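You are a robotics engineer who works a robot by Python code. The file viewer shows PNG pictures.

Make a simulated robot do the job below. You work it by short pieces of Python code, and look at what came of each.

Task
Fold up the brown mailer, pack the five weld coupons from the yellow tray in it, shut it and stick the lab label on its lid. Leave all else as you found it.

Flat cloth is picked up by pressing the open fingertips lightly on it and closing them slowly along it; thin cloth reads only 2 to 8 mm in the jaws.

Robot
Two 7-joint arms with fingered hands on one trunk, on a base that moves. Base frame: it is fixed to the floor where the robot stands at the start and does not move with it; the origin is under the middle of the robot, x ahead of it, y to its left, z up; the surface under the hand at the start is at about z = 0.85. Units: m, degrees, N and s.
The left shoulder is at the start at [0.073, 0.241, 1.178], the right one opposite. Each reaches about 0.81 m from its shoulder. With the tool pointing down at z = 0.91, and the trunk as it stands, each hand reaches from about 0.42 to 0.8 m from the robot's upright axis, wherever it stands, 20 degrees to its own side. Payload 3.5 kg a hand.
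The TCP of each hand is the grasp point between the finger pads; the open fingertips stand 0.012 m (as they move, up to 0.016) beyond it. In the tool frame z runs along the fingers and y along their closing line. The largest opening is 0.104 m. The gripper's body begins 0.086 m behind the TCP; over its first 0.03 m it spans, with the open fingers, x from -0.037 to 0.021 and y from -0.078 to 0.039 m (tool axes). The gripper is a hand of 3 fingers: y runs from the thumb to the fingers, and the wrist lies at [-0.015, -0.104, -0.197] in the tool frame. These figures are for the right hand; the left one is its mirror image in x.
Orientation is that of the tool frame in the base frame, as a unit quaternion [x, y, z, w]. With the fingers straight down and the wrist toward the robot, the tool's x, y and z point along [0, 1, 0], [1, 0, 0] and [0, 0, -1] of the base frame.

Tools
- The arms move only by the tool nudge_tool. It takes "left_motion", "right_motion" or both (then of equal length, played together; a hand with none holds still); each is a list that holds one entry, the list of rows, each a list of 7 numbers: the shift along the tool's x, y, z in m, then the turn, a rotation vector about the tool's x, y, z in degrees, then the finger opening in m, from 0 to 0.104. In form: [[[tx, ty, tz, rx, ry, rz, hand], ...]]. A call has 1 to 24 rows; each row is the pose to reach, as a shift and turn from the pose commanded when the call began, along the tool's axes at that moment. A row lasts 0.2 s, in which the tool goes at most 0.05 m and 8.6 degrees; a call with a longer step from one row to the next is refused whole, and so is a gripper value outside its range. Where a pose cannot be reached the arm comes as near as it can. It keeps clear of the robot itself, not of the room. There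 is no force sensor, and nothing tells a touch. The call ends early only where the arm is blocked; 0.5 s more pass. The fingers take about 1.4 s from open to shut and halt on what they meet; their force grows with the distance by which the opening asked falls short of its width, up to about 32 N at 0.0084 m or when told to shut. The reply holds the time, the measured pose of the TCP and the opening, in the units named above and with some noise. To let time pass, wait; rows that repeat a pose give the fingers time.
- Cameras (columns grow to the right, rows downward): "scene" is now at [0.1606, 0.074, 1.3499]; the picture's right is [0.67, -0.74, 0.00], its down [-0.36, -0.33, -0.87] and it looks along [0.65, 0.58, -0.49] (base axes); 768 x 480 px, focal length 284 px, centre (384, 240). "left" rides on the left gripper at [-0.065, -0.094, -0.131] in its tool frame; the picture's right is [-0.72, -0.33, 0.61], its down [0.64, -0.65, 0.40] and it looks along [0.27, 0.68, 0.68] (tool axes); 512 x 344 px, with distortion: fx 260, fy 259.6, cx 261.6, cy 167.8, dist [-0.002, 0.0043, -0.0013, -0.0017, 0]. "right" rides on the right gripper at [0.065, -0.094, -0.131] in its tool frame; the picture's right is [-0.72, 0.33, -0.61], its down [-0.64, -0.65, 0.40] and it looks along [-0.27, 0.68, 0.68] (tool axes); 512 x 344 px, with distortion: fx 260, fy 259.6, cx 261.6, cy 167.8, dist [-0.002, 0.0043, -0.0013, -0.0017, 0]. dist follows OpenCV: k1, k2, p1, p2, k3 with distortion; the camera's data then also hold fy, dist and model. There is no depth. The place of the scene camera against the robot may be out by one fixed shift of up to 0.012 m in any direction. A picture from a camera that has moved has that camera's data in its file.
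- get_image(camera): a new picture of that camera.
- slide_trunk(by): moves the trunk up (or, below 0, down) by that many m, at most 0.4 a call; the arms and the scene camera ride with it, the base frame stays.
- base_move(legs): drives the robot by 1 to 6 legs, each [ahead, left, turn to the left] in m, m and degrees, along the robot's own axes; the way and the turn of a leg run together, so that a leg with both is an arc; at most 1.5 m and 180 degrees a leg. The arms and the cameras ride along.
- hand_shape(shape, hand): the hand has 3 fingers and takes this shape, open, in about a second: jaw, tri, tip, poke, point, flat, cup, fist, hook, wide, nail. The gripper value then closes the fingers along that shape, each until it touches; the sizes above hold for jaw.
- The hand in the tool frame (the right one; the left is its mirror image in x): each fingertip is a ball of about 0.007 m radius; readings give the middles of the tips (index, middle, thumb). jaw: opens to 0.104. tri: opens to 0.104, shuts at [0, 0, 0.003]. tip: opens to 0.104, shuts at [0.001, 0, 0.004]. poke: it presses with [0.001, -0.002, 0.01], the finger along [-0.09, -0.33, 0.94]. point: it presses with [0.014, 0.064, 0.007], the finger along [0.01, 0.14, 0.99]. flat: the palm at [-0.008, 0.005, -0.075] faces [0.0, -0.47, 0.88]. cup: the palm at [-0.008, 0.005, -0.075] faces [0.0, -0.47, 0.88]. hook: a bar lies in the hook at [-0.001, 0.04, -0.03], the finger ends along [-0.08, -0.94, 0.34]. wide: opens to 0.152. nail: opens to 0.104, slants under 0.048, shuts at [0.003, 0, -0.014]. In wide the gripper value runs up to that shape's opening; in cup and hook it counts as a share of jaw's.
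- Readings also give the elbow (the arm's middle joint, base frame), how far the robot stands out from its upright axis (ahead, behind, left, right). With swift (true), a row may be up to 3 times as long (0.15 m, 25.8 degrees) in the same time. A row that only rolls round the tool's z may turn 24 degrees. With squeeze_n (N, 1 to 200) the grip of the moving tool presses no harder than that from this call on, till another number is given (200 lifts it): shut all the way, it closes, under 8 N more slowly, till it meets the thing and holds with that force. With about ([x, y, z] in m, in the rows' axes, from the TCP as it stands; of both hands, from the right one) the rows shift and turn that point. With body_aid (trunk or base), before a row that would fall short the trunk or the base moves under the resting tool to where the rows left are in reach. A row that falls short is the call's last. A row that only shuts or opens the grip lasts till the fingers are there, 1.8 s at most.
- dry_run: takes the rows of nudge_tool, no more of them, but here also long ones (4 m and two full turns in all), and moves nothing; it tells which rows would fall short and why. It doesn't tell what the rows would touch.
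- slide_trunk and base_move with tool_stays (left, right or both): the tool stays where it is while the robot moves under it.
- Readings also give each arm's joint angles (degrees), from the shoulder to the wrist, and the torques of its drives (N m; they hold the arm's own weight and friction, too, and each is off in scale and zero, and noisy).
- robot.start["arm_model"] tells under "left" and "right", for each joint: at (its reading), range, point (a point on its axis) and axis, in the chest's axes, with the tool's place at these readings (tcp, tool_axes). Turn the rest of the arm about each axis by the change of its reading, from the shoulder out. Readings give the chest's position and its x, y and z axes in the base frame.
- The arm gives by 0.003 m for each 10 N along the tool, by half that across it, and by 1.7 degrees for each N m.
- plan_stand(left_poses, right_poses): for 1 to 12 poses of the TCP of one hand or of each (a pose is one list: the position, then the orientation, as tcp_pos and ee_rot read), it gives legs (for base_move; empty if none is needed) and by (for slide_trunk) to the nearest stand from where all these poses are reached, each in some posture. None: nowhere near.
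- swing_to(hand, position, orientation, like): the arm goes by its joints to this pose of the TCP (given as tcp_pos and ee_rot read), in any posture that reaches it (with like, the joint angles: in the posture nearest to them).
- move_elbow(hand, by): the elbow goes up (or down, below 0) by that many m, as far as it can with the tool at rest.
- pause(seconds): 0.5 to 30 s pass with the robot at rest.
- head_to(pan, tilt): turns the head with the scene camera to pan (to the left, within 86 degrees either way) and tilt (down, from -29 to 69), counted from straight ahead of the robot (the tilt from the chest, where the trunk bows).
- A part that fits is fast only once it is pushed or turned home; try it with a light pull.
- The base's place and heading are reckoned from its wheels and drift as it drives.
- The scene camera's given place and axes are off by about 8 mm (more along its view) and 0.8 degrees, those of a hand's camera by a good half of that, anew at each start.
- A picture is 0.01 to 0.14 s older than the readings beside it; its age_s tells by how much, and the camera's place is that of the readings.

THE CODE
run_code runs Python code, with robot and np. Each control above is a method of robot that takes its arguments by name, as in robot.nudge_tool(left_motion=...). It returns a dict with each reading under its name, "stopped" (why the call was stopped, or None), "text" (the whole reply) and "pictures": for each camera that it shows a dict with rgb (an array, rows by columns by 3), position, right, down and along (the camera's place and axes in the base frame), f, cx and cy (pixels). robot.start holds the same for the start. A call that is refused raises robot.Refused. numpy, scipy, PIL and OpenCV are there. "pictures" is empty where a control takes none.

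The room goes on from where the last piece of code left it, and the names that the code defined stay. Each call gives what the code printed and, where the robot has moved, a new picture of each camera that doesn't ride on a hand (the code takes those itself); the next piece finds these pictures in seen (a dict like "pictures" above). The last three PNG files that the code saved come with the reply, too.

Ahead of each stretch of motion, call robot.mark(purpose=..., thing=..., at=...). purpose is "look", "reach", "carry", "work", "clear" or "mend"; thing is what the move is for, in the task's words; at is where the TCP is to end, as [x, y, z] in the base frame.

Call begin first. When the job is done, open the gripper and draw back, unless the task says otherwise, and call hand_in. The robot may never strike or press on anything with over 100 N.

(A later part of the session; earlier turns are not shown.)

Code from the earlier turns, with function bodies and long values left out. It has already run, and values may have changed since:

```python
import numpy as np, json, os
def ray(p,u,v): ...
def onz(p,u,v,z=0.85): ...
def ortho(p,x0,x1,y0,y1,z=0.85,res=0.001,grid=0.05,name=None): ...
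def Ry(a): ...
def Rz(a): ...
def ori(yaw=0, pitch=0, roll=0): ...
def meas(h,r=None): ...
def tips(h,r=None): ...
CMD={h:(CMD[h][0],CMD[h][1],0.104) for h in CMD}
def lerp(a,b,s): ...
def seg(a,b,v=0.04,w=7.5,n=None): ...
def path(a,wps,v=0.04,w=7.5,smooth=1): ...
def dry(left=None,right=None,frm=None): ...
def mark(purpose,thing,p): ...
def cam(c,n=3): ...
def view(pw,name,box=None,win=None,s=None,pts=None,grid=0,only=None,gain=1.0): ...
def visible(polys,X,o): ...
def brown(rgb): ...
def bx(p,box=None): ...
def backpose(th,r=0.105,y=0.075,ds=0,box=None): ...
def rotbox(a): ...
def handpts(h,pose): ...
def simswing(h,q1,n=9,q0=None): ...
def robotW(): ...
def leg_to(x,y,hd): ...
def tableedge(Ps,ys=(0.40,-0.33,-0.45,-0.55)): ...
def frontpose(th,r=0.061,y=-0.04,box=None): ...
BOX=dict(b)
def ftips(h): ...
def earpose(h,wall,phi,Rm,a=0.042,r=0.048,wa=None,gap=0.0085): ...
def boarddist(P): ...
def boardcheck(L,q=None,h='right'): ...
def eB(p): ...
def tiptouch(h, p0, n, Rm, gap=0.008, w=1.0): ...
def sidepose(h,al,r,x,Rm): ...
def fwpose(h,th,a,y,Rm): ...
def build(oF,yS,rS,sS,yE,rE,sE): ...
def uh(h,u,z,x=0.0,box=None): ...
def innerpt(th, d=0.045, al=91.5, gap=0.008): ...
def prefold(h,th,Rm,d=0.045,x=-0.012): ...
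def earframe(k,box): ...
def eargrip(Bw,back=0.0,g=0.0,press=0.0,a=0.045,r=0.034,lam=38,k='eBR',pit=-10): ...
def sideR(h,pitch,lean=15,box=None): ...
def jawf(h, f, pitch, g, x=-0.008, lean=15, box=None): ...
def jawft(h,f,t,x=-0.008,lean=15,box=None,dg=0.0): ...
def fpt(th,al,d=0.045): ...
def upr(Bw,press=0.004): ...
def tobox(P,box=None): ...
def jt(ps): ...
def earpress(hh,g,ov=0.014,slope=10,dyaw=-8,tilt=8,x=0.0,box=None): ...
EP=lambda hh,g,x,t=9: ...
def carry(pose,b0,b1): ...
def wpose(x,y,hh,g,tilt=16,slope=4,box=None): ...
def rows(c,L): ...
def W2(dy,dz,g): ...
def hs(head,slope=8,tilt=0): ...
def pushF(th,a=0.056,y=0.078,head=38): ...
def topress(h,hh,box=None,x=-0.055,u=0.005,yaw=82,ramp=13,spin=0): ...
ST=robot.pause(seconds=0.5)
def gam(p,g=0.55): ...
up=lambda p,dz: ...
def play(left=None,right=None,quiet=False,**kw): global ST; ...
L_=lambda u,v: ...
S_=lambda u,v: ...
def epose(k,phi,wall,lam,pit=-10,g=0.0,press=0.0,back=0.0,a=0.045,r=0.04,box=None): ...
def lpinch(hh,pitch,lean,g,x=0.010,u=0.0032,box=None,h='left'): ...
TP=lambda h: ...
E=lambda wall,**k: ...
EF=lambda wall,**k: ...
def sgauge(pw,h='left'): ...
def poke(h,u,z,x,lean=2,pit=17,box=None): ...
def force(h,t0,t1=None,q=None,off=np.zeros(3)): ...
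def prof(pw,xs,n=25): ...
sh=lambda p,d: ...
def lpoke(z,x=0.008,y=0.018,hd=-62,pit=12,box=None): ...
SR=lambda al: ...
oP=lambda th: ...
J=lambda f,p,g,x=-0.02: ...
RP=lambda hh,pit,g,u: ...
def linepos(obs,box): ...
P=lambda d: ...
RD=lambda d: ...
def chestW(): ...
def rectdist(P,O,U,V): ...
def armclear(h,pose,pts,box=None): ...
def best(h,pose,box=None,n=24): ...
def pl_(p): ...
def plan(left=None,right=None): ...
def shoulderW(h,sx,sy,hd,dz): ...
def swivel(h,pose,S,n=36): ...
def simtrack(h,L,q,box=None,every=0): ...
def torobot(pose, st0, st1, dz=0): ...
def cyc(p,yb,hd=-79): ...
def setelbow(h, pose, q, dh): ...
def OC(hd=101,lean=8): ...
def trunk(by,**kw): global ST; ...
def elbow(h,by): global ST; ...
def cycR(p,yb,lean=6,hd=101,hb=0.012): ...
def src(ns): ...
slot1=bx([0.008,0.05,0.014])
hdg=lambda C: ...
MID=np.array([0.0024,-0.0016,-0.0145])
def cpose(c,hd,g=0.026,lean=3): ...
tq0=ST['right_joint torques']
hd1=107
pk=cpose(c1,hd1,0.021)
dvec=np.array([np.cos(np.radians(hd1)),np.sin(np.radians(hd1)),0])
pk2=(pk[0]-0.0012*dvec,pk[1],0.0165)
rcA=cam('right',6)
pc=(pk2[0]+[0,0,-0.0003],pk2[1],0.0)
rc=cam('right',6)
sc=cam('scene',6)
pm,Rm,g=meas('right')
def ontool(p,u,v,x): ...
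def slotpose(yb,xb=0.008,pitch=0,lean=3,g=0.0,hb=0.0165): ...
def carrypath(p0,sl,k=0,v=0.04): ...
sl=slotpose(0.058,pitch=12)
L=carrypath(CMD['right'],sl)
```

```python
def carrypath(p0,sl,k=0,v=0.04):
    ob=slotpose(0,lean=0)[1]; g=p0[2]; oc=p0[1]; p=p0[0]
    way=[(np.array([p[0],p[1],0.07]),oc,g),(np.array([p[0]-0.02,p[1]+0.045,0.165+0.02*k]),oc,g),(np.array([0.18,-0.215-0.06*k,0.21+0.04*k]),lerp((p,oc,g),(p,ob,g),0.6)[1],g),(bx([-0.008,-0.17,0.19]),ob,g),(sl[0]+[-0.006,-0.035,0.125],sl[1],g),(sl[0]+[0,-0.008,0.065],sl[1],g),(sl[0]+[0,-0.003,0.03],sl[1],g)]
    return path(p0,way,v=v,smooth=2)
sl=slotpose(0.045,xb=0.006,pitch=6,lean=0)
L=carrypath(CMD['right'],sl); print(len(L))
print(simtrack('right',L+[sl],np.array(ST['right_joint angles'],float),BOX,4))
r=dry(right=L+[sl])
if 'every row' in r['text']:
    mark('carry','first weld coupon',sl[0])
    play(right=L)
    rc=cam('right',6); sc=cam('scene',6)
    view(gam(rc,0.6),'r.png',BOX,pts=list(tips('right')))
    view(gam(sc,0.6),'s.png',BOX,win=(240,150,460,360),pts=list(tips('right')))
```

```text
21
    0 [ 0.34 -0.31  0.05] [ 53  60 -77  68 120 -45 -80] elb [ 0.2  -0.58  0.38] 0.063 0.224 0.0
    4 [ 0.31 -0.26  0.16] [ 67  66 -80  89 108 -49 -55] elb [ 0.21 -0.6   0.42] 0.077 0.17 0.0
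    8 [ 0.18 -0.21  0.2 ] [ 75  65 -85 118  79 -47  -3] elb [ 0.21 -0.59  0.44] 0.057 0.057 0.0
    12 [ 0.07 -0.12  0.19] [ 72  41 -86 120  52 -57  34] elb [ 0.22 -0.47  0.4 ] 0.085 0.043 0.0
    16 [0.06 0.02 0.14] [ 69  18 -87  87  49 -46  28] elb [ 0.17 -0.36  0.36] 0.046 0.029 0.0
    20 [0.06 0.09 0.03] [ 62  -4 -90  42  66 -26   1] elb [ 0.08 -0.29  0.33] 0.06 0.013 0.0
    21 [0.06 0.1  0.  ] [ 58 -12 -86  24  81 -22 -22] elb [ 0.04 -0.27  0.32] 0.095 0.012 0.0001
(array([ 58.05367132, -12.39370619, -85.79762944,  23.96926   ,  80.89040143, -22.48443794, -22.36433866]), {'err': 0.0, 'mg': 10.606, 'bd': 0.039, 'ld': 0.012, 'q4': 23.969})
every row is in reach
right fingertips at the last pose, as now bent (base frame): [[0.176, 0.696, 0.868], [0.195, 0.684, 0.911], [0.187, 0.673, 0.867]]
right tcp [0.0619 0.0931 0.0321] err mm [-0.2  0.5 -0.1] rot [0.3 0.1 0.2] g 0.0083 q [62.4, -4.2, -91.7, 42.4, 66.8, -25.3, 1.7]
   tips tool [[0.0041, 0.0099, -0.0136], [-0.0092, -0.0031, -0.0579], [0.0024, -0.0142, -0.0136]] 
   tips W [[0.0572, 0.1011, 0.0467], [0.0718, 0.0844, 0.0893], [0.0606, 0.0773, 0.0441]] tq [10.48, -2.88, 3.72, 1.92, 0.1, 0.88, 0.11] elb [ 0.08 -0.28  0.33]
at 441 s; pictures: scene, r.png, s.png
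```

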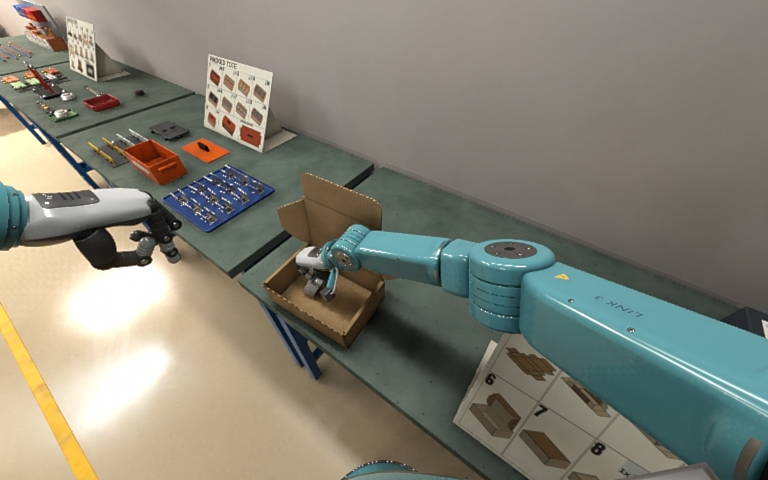

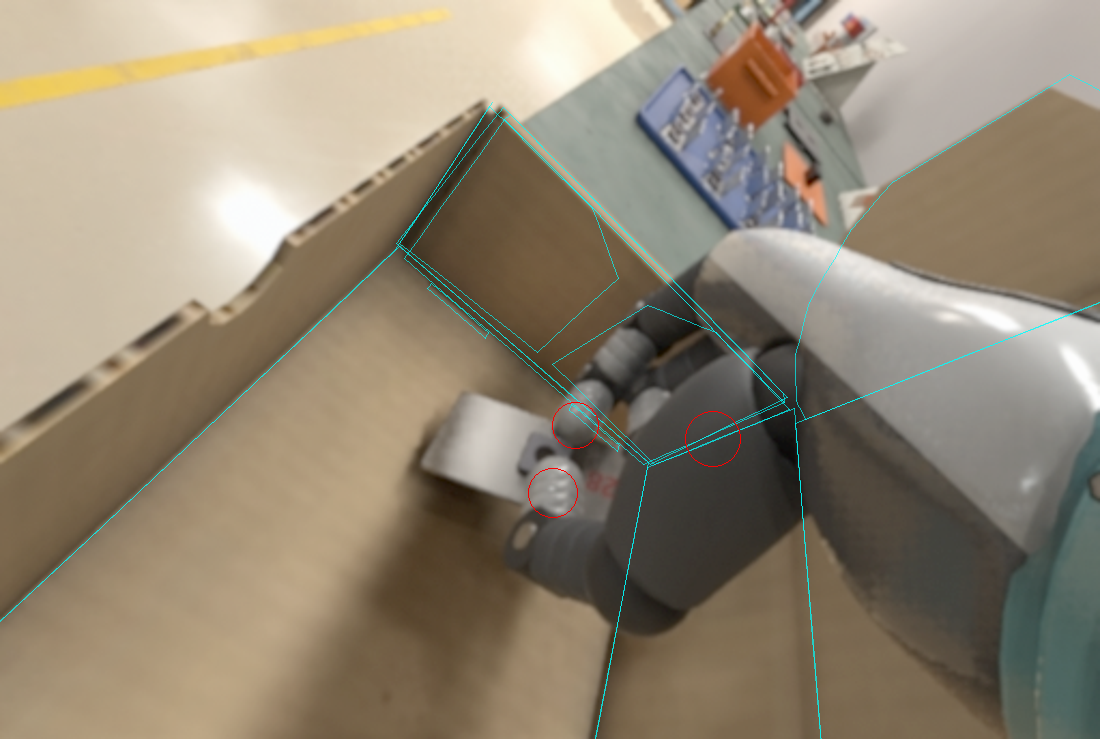

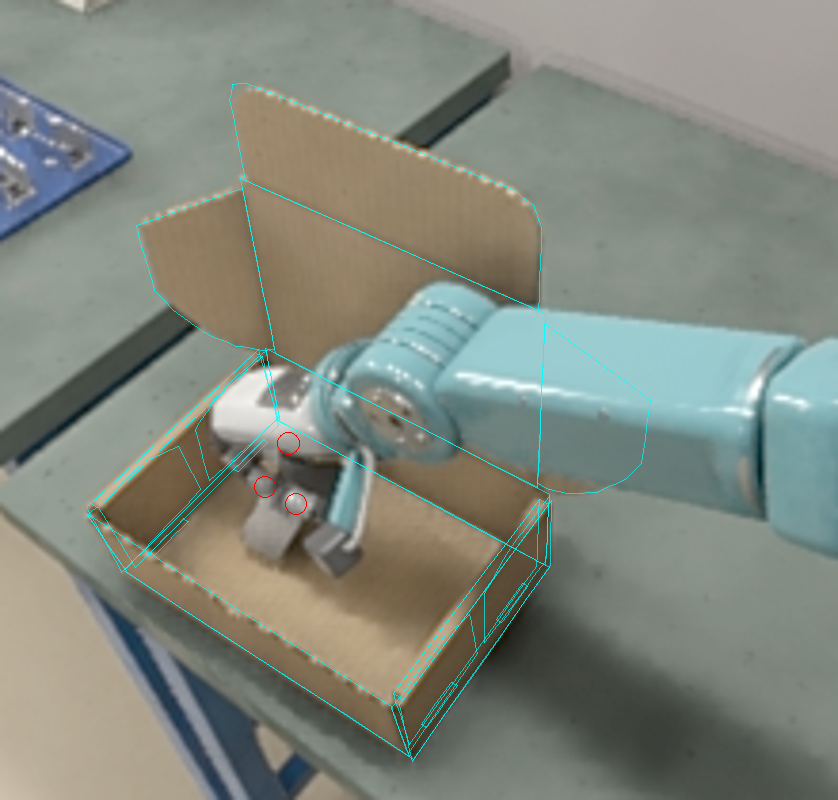

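```python
L=[up(sl,d) for d in (0.02,0.012,0.006,0.002,0)]
so=(sl[0],sl[1],0.019)
play(right=L); 
rcA=cam('right',3)
mark('clear','first weld coupon',sl[0]+[0,-0.01,0.065])
play(right=[so,so,up(so,0.004),sh(so,[0,-0.003,0.03]),sh(so,[0,-0.01,0.065])])
rc=cam('right',6); sc=cam('scene',6)
view(gam(rcA,0.6),'r0.png',None,win=(150,120,350,320))
view(gam(rc,0.6),'r.png',BOX,pts=list(tips('right')))
view(gam(sc,0.6),'s.png',BOX,win=(240,150,460,360),pts=list(tips('right')))
```

```text
right tcp [0.0619 0.0971 0.0049] err mm [-0.1  1.6  2.7] rot [0.2 0.2 0.1] g 0.0082 q [58.3, -11.9, -85.9, 25.1, 80.0, -22.5, -21.0]
   tips tool [[0.0033, 0.011, -0.0123], [-0.009, -0.0036, -0.0551], [0.0031, -0.0134, -0.015]] 
   tips W [[0.058, 0.1065, 0.0183], [0.0718, 0.0883, 0.0593], [0.0599, 0.082, 0.0184]] tq [9.85, -3.44, 2.49, 2.12, 0.25, 0.79, 0.04] elb [ 0.04 -0.27  0.32]
right tcp [0.0616 0.087  0.0681] err mm [-0.5  1.5  0.9] rot [0.2 0.1 0.1] g 0.0199 q [64.9, 1.5, -89.7, 55.3, 58.0, -31.3, 12.1]
   tips tool [[0.0018, 0.0169, -0.0136], [-0.0089, -0.0047, -0.0473], [0.0035, -0.0181, -0.0146]] 
   tips W [[0.0587, 0.1022, 0.0835], [0.0712, 0.0779, 0.1146], [0.0595, 0.0672, 0.0806]] tq [10.26, -2.62, 4.47, 1.75, 0.09, 0.86, -0.02] elb [ 0.11 -0.3   0.34]
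at 445 s; pictures: scene, r0.png, r.png, s.png
```

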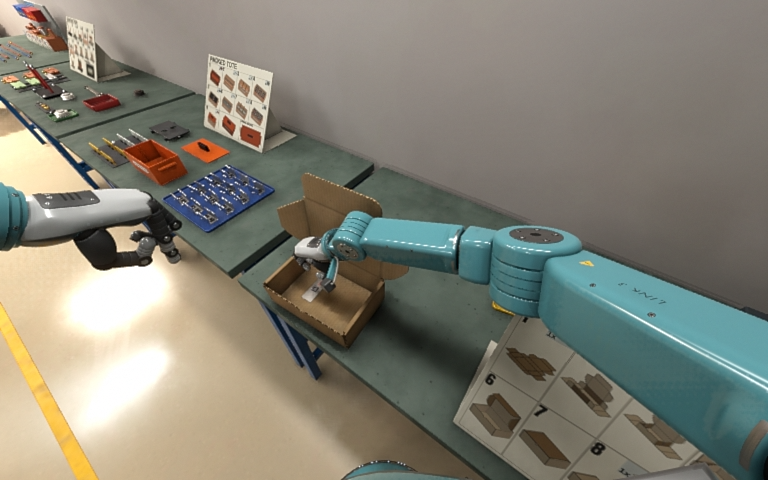

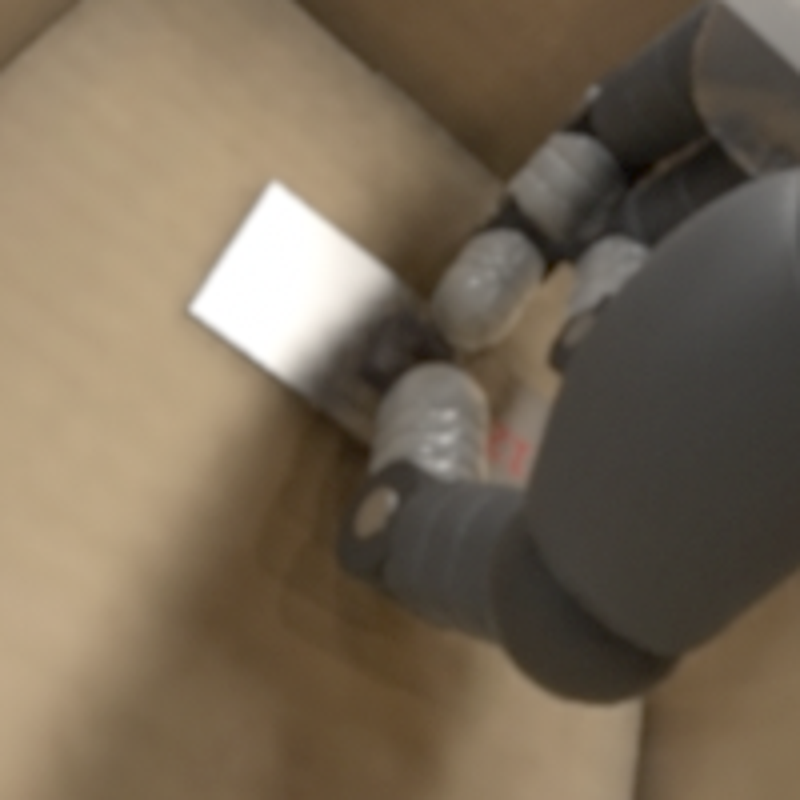

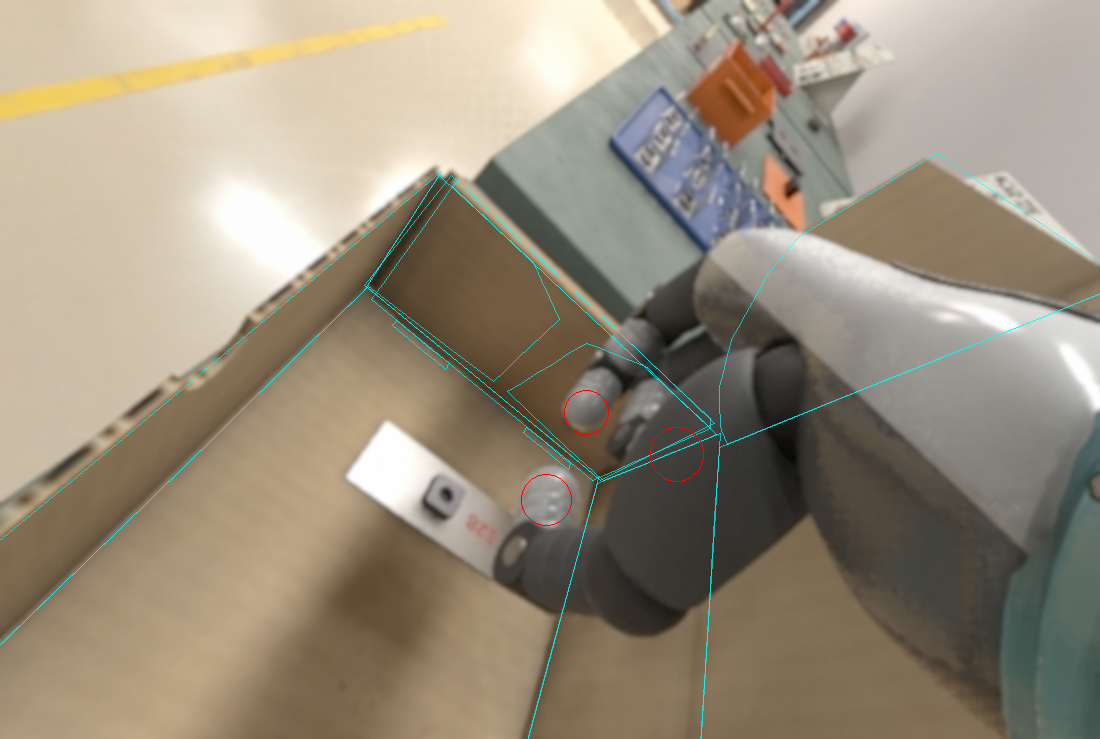

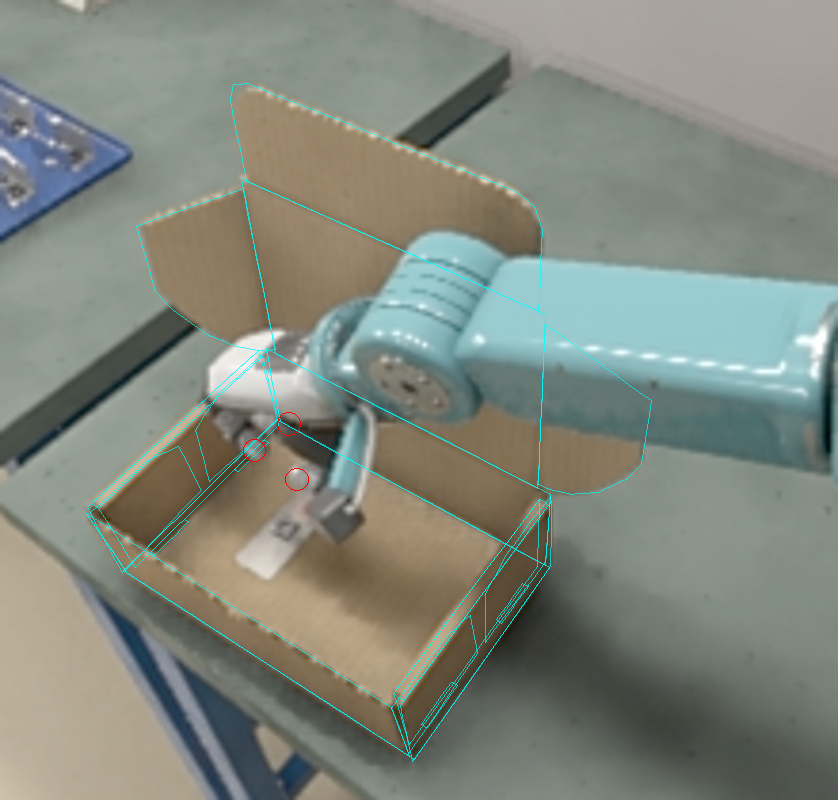

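```python
print('c1 in box',tobox(onz(rc,207,230.5,0.011)))
def backpath(p0,pk,k=0,v=0.045,hov=0.028):
    ob=slotpose(0,lean=0)[1]; g=pk[2]; oc=pk[1]; p=pk[0]
    way=[(p0[0]+[-0.006,-0.028,0.06],p0[1],g),(bx([-0.008,-0.17,0.19]),ob,g),(np.array([0.18,-0.215-0.06*k,0.21+0.04*k]),lerp((p,oc,g),(p,ob,g),0.6)[1],g),(np.array([p[0]-0.02,p[1]+0.045,0.165+0.02*k]),oc,g),(np.array([p[0],p[1],0.075]),oc,g),up(pk,hov)]
    return [(a[0],a[1],g) for a in path(p0,way,v=v,smooth=2)]
NUT=[None,np.array([0.3485,-0.3624]),np.array([0.3605,-0.4105]),np.array([0.3695,-0.4595]),np.array([0.3815,-0.508])]
pk=cpose([*NUT[1],0.0195],101.5,0.0165)
L=backpath(CMD['right'],pk,0.25)
print(len(L),simtrack('right',L+[pk],np.array(ST['right_joint angles'],float),BOX,3))
r=dry(right=L+[pk])
if 'every row' in r['text']:
    mark('reach','second weld coupon',pk[0])
    play(right=L)
    rc=cam('right',6); sc=cam('scene',6)
    view(gam(rc,0.6),'r.png',None,pts=list(tips('right')),grid=10,win=(110,130,350,344))
    ortho(gam(rc,0.7),0.29,0.42,-0.46,-0.32,z=0.0115,res=0.0002,grid=0.01,name='o.png')
```

```text
c1 in box [0.00029228 0.0479324  0.011     ]
    0 [0.06 0.07 0.1 ] [ 67   7 -90  67  53 -36  20] elb [ 0.13 -0.32  0.35] 0.039 0.014 0.0
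    3 [ 0.06 -0.01  0.15] [ 70  24 -88  98  48 -50  32] elb [ 0.19 -0.39  0.37] 0.058 0.042 0.0
    6 [ 0.07 -0.12  0.19] [ 73  42 -87 121  52 -57  35] elb [ 0.22 -0.47  0.4 ] 0.087 0.043 0.0
    9 [ 0.15 -0.2   0.21] [ 77  63 -87 124  70 -48  12] elb [ 0.22 -0.58  0.44] 0.083 0.046 0.0
    12 [ 0.24 -0.26  0.2 ] [ 76  74 -87 112  93 -44 -23] elb [ 0.2  -0.63  0.45] 0.046 0.129 0.0
    15 [ 0.32 -0.31  0.16] [ 71  75 -86  92 113 -46 -57] elb [ 0.2  -0.64  0.44] 0.083 0.217 0.0
    18 [ 0.35 -0.35  0.07] [ 59  69 -86  75 128 -42 -81] elb [ 0.2  -0.62  0.41] 0.091 0.267 0.0
    20 [ 0.35 -0.36  0.01] [ 50  61 -83  61 136 -41 -94] elb [ 0.19 -0.59  0.37] 0.055 0.275 0.0
20 (array([ 50.45280547,  60.98605399, -83.28597518,  60.70756218, 135.69327217, -40.8743368 , -93.77019321]), {'err': 0.0, 'mg': 18.828, 'bd': 0.039, 'ld': 0.014, 'q4': 60.708})
every row is in reach
right fingertips at the last pose, as now bent (base frame): [[0.61, 0.387, 0.868], [0.63, 0.375, 0.902], [0.629, 0.358, 0.87]]
right tcp [ 0.3494 -0.3599  0.0325] err mm [-1.9  0.3 -0.6] rot [ 0.1  0.  -0.3] g 0.0169 q [50.8, 64.9, -80.0, 67.5, 129.6, -41.4, -86.6]
   tips tool [[0.0031, 0.0163, -0.0144], [-0.0089, -0.0047, -0.0473], [0.0017, -0.0163, -0.0151]] 
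   tips W [[0.3425, -0.3447, 0.0467], [0.3566, -0.3633, 0.0802], [0.3501, -0.3764, 0.0475]] tq [6.91, 6.49, 4.4, 0.51, 0.31, 0.1, 0.1] elb [ 0.19 -0.61  0.38]
at 449 s; pictures: scene, r.png, o.png
```

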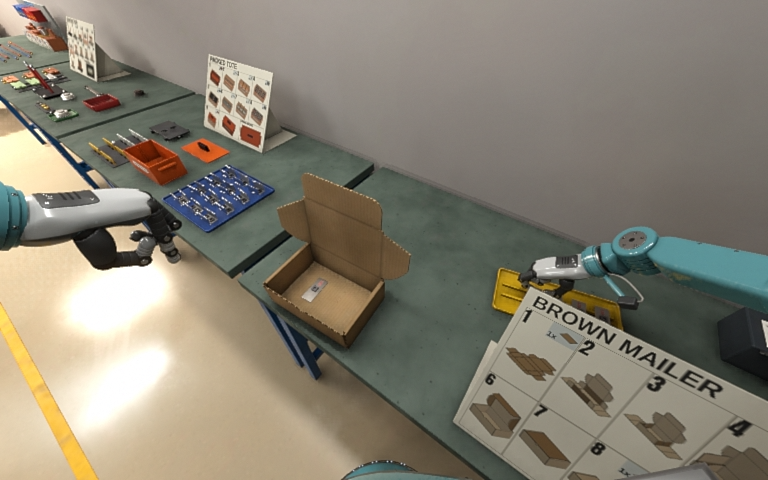

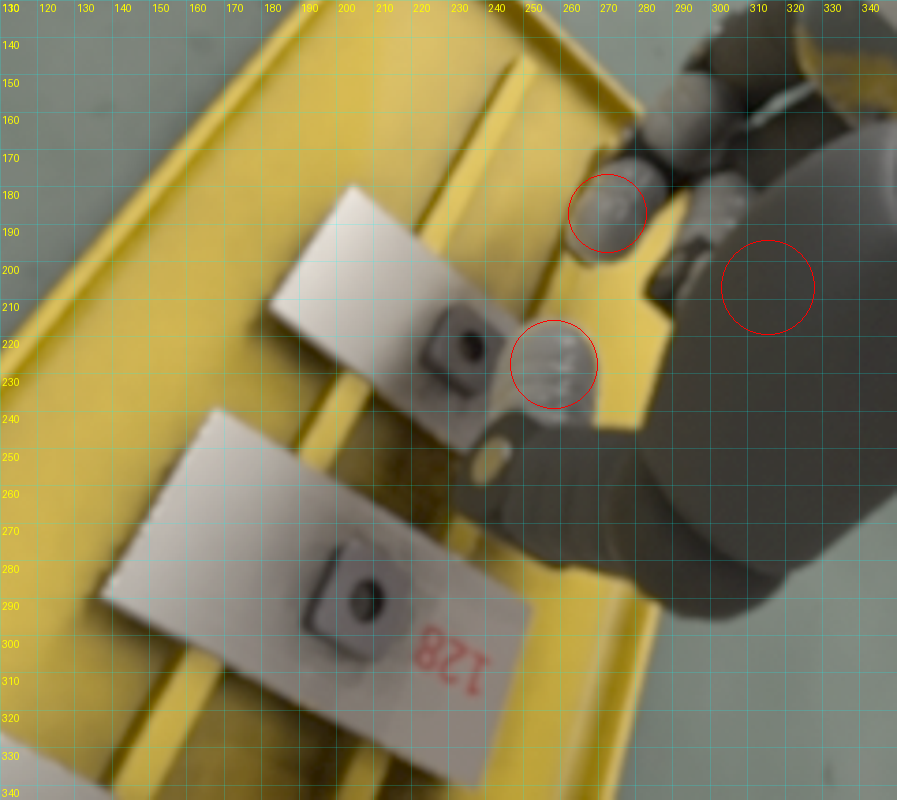

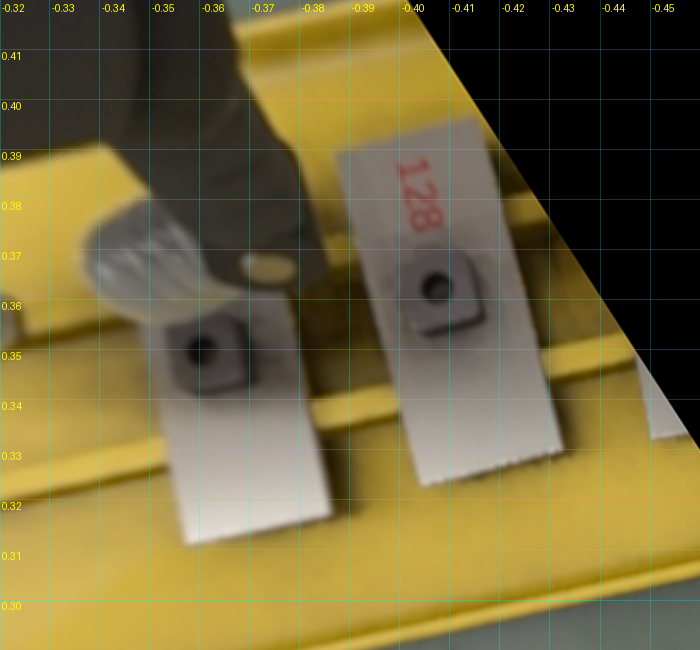

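```python
nut=onz(rc,236,222.7,0.0175); print(nut,onz(rc,208.2,290.7,0.0175))
NUT[2]=onz(rc,208.2,290.7,0.0175)[:2]
def dnpick(nut,hd,dy=-0.001,dx=-0.0005,h=0.0195):
    global pk,tq0,rcA
    pk=cpose([nut[0]+dx,nut[1]+dy,h],hd,0.0165); tq0=ST['right_joint torques']
    play(right=[up(pk,d) for d in (0.019,0.011,0.005,0.0015,0)]); print(force('right',tq0))
    T=tips('right'); dv=np.array([np.cos(np.radians(hd)),np.sin(np.radians(hd))]); lv=np.array([dv[1],-dv[0]])
    print('across',np.round((T[[0,2],:2]-nut[:2])@dv,4),'along',np.round((T[[0,2],:2]-nut[:2])@lv,4))
    rcA=cam('right',6); view(gam(rcA,0.6),'r0.png',None,pts=list(T),grid=10,win=(190,140,330,310))
dnpick(nut,101.5)
```

```text
[ 0.34759035 -0.36478518  0.0175    ] [ 0.35982508 -0.40980795  0.0175    ]
right tcp [ 0.35   -0.3615  0.0071] err mm [0.1 2.1 2. ] rot [ 0.1  0.  -0.5] g 0.0171 q [47.3, 61.6, -78.1, 62.3, 131.6, -41.3, -91.2]
   tips tool [[0.0031, 0.0163, -0.0144], [-0.0089, -0.0047, -0.0473], [0.0017, -0.0163, -0.0151]] 
   tips W [[0.3431, -0.3462, 0.0213], [0.3572, -0.3649, 0.0548], [0.3507, -0.3779, 0.0221]] tq [5.92, 6.14, 4.27, 0.25, 0.26, 0.08, 0.11] elb [ 0.19 -0.6   0.37]
(array([ 0.2,  0.2, -2.2]), array([ 0.3,  0. , -0.4,  0.1, -0.1,  0.1, -0. ]))
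across [ 0.0191 -0.0135] along [-0.0007  0.0004]
at 450 s; pictures: scene, r0.png
```

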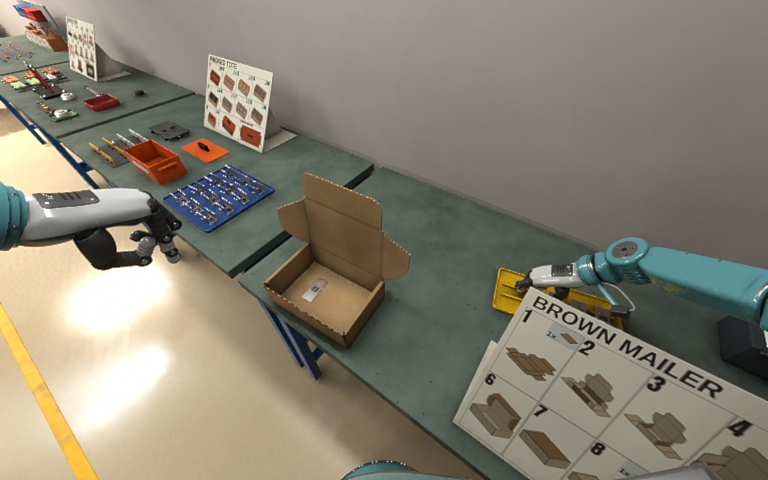

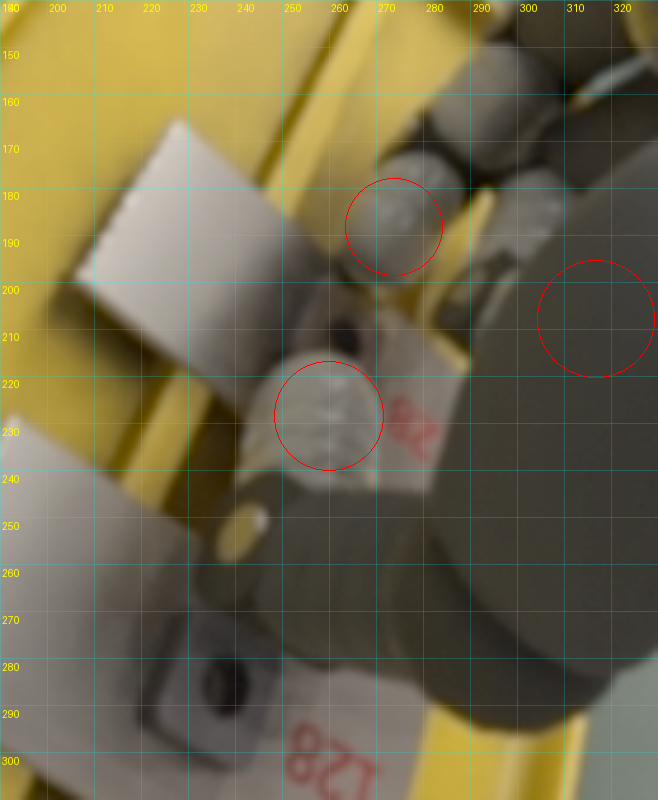

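```python
pk2=sh(pk,[0.0005,-0.003,0])
play(right=[up(pk,0.0025),up(pk2,0.0025),pk2]); pk=pk2
rcA=cam('right',6); view(gam(rcA,0.6),'r0.png',None,pts=list(tips('right')),grid=10,win=(190,140,330,310))
```

```text
right tcp [ 0.3507 -0.3635  0.0071] err mm [0.3 3.1 2. ] rot [ 0.  -0.   0.3] g 0.016 q [47.1, 61.7, -77.7, 61.9, 131.8, -42.0, -92.0]
   tips tool [[0.0029, 0.0162, -0.0134], [-0.0089, -0.0047, -0.0473], [0.0017, -0.0163, -0.0151]] 
   tips W [[0.3439, -0.3483, 0.0203], [0.3579, -0.3668, 0.0548], [0.3516, -0.3799, 0.0221]] tq [5.78, 6.44, 2.86, -0.91, 0.07, 0.13, 0.08] elb [ 0.19 -0.6   0.37]
at 451 s; pictures: scene, r0.png
```

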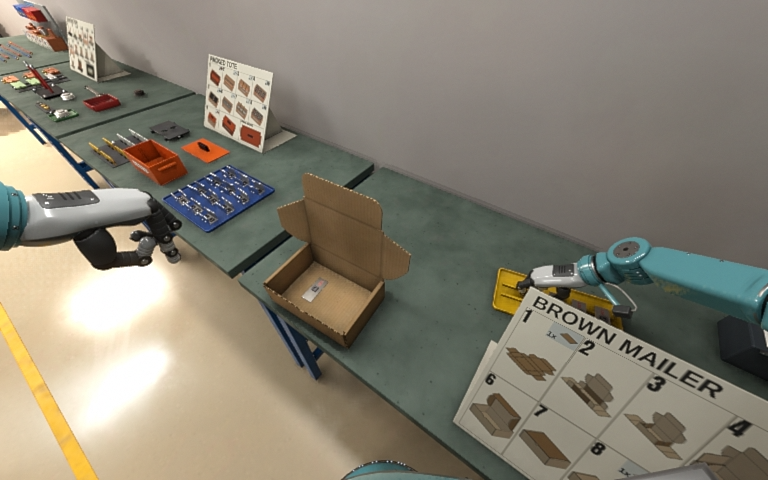

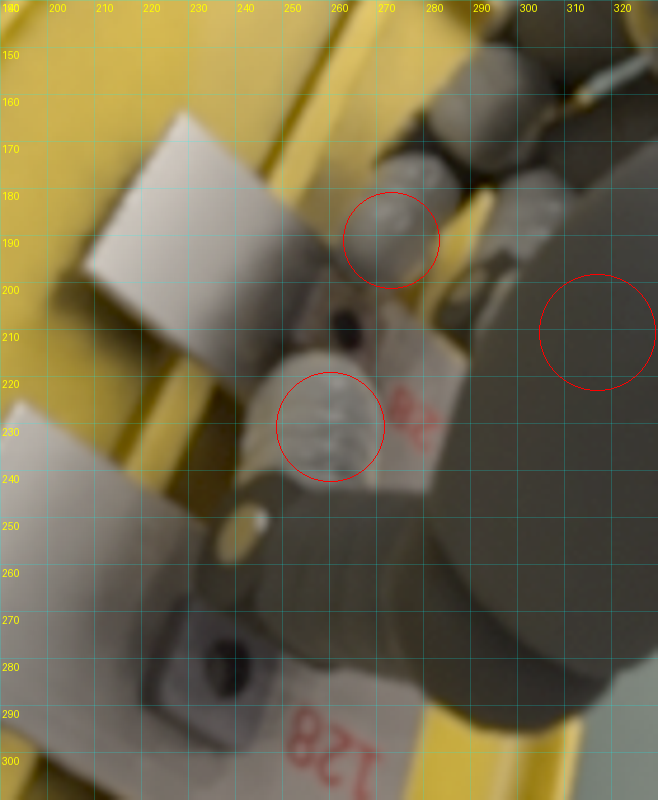

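```python
def shutlift(name,slot,sq=6):
    global pc,rc,sc,rcB
    pc=(pk[0]+[0,0,-0.0003],pk[1],0.0)
    play(right=[pc]*5,squeeze_n=sq,quiet=True); T=tips('right'); print('g',meas('right')[2],np.round(T[[0,2]],4).tolist(),np.linalg.norm(T[0]-T[2]))
    rcB=cam('right',3); view(gam(rcB,0.6),'r0.png',None,pts=list(T),grid=10,win=(190,140,330,310))
    if not 0.005<meas('right')[2]<0.0135: print('grip doubtful'); return False
    mark('carry',name,slot[0])
    play(right=[up(pc,d) for d in (0.002,0.004,0.007,0.012,0.02)])
    rc=cam('right',4); view(gam(rc,0.6),'r.png',None,pts=list(tips('right')),grid=10,win=(150,130,350,344))
    return meas('right')[2]>0.005
sl=slotpose(0.014,xb=0.006,pitch=0,lean=0)
print(shutlift('second weld coupon',sl))
```

```text
g 0.0104 [[0.3437, -0.354, 0.0212], [0.3489, -0.3782, 0.0216]] 0.02480584608514695
right tcp [ 0.3502 -0.3668  0.0245] err mm [-0.2 -0.2 -0.3] rot [-0.1  0.   0.3] g 0.0095 q [50.6, 64.9, -81.2, 66.4, 132.0, -41.2, -89.5]
   tips tool [[0.0022, 0.0115, -0.0125], [-0.0081, -0.003, -0.0591], [0.0016, -0.0135, -0.0151]] 
   tips W [[0.345, -0.3561, 0.0369], [0.3557, -0.3687, 0.0839], [0.3506, -0.3805, 0.0395]] tq [7.05, 6.1, 5.07, 0.36, 0.36, -0.21, 0.08] elb [ 0.19 -0.61  0.38]
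True
at 454 s; pictures: scene, r0.png, r.png
```

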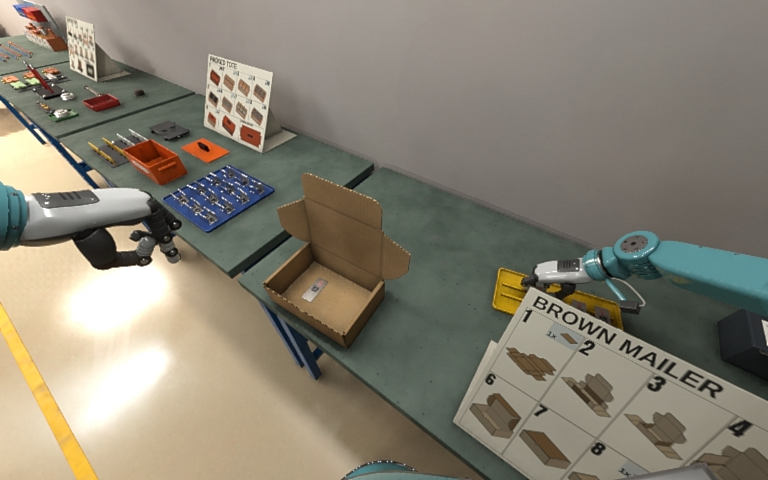

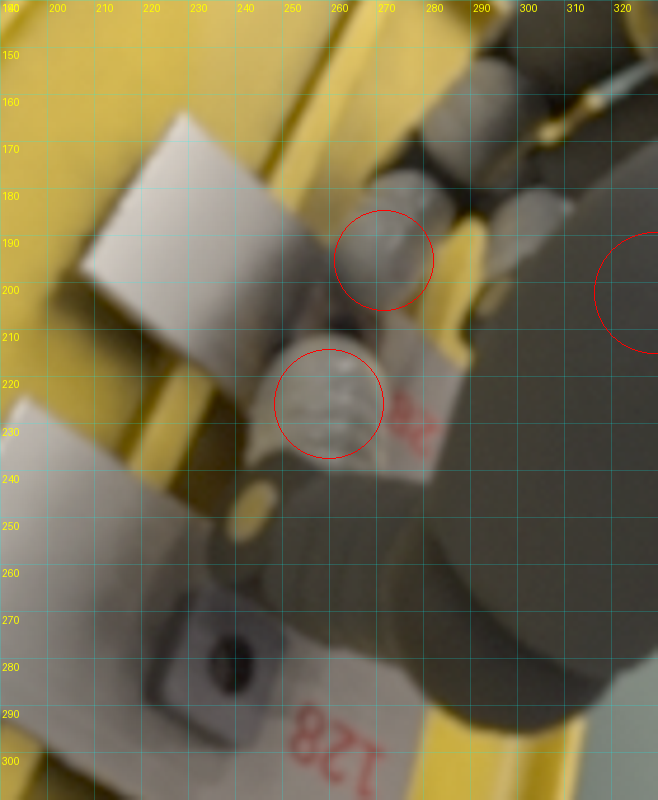

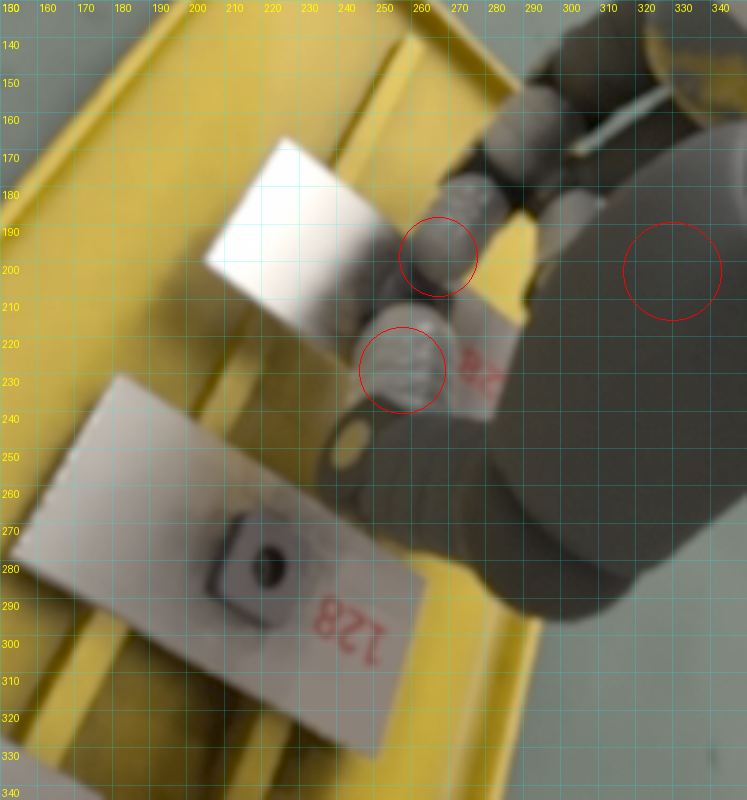

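```python
sl=slotpose(0.012,xb=0.006,pitch=0,lean=0,hb=0.0178)
L=carrypath(CMD['right'],sl,0.25)+[up(sl,d) for d in (0.014,0.005,0.001,0)]
print(len(L),simtrack('right',L,np.array(ST['right_joint angles'],float),BOX,4))
r=dry(right=L)
if 'every row' in r['text']:
    play(right=L)
    rc=cam('right',6); sc=cam('scene',6)
    view(gam(rc,0.6),'r.png',None,pts=list(tips('right')),grid=10,win=(150,100,350,320))
    view(gam(sc,0.6),'s.png',BOX,win=(240,150,460,360),pts=list(tips('right')))
```

```text
0 [ 0.35 -0.37  0.05] [ 53  68 -82  71 130 -42 -85] elb [ 0.19 -0.62  0.4 ] 0.078 0.277 0.0
    4 [ 0.32 -0.32  0.16] [ 69  76 -84  93 113 -46 -57] elb [ 0.2  -0.64  0.44] 0.082 0.221 0.0
    8 [ 0.21 -0.25  0.21] [ 77  73 -87 118  86 -45 -11] elb [ 0.2  -0.63  0.45] 0.053 0.102 0.0
    12 [ 0.11 -0.17  0.2 ] [ 76  54 -88 125  60 -52  26] elb [ 0.23 -0.53  0.42] 0.099 0.028 0.0
    16 [ 0.06 -0.06  0.17] [ 73  31 -89 108  51 -55  35] elb [ 0.21 -0.42  0.39] 0.074 0.046 0.0
    20 [0.06 0.04 0.1 ] [ 69  10 -91  74  56 -43  22] elb [ 0.15 -0.33  0.36] 0.043 0.013 0.0
    24 [0.06 0.06 0.01] [ 61  -2 -93  45  65 -30   4] elb [ 0.09 -0.3   0.32] 0.048 0.012 0.0
    26 [0.06 0.06 0.  ] [ 61  -3 -92  43  66 -30   2] elb [ 0.08 -0.29  0.32] 0.05 0.012 0.0
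27 (array([ 60.63771937,  -2.88974657, -92.47616342,  43.06927831,  65.92126449, -29.74156568,   1.93536949]), {'err': 0.0, 'mg': 18.781, 'bd': 0.037, 'ld': 0.012, 'q4': 43.069})
every row is in reach
right fingertips at the last pose, as now bent (base frame): [[0.19, 0.666, 0.868], [0.206, 0.658, 0.914], [0.202, 0.645, 0.87]]
right tcp [0.0645 0.062  0.0052] err mm [0.  0.8 1.9] rot [ 0.3 -0.1  0. ] g 0.0084 q [60.0, -2.8, -90.5, 43.3, 64.3, -30.3, 1.5]
   tips tool [[0.0033, 0.0112, -0.0143], [-0.0081, -0.003, -0.0591], [0.0035, -0.0129, -0.0151]] 
   tips W [[0.0604, 0.0729, 0.0196], [0.0727, 0.0592, 0.0643], [0.0619, 0.0488, 0.0202]] tq [9.82, -2.5, 3.38, 2.6, 0.04, 0.67, 0.11] elb [ 0.08 -0.3   0.32]
at 461 s; pictures: scene, r.png, s.png
```

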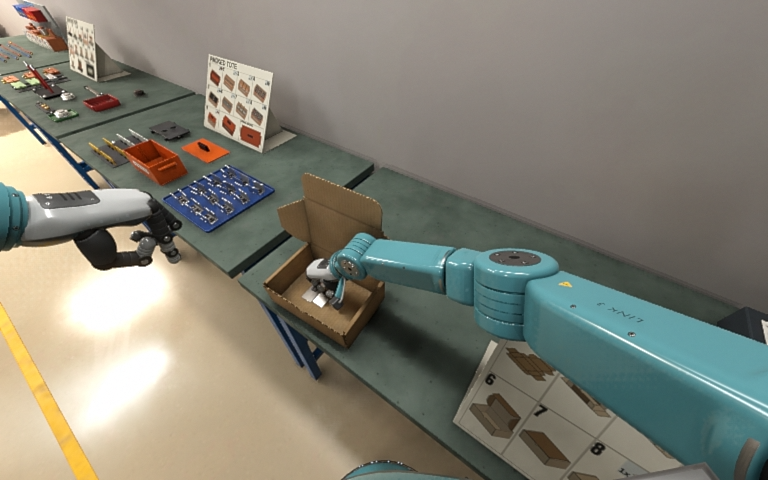

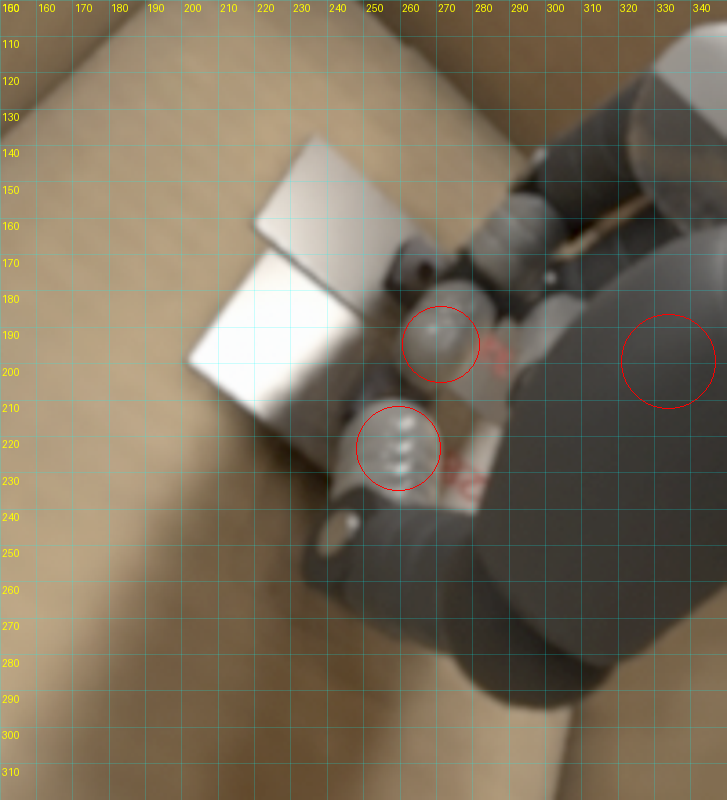

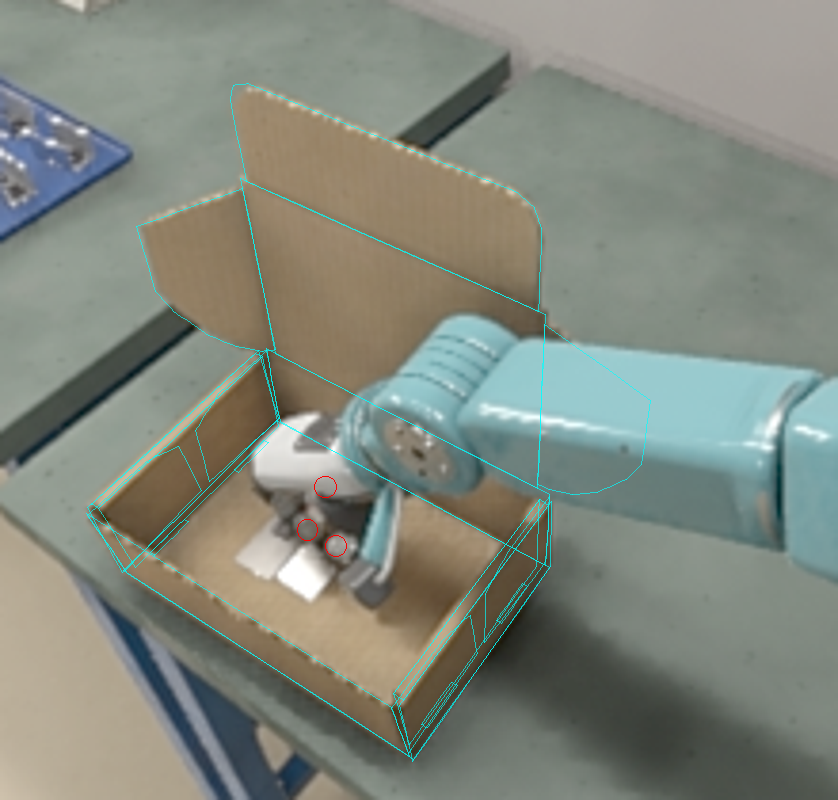

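```python
tq0=ST['right_joint torques']
s1=slotpose(0.014,xb=0.005,pitch=0,lean=0,hb=0.0150); s2=slotpose(0.042,xb=0.005,pitch=2,lean=0,hb=0.0150)
mark('carry','second weld coupon',s2[0])
play(right=[s1]+seg(s1,s2,n=5)); print(force('right',tq0))
rc=cam('right',6); sc=cam('scene',6)
view(gam(rc,0.6),'r.png',None,pts=list(tips('right')),grid=10,win=(150,100,350,320))
view(gam(sc,0.6),'s.png',BOX,win=(240,150,460,360),pts=list(tips('right')))
```

```text
right tcp [0.0603 0.0925 0.0019] err mm [-1.   1.   1.3] rot [-0.1 -0.1  0. ] g 0.0083 q [58.9, -17.1, -81.1, 16.0, 80.3, -27.4, -27.0]
   tips tool [[0.0035, 0.0113, -0.0136], [-0.0081, -0.003, -0.0591], [0.0031, -0.0135, -0.0153]] 
   tips W [[0.0561, 0.1031, 0.0159], [0.0687, 0.0882, 0.0609], [0.0582, 0.0783, 0.0167]] tq [9.97, -3.84, 1.33, 2.24, 0.24, 0.75, 0.06] elb [ 0.02 -0.25  0.33]
(array([-0.5,  1.8, -1.4]), array([-0.5,  0.7,  2.1,  0.7, -0.1,  0.1,  0.1]))
at 463 s; pictures: scene, r.png, s.png
```

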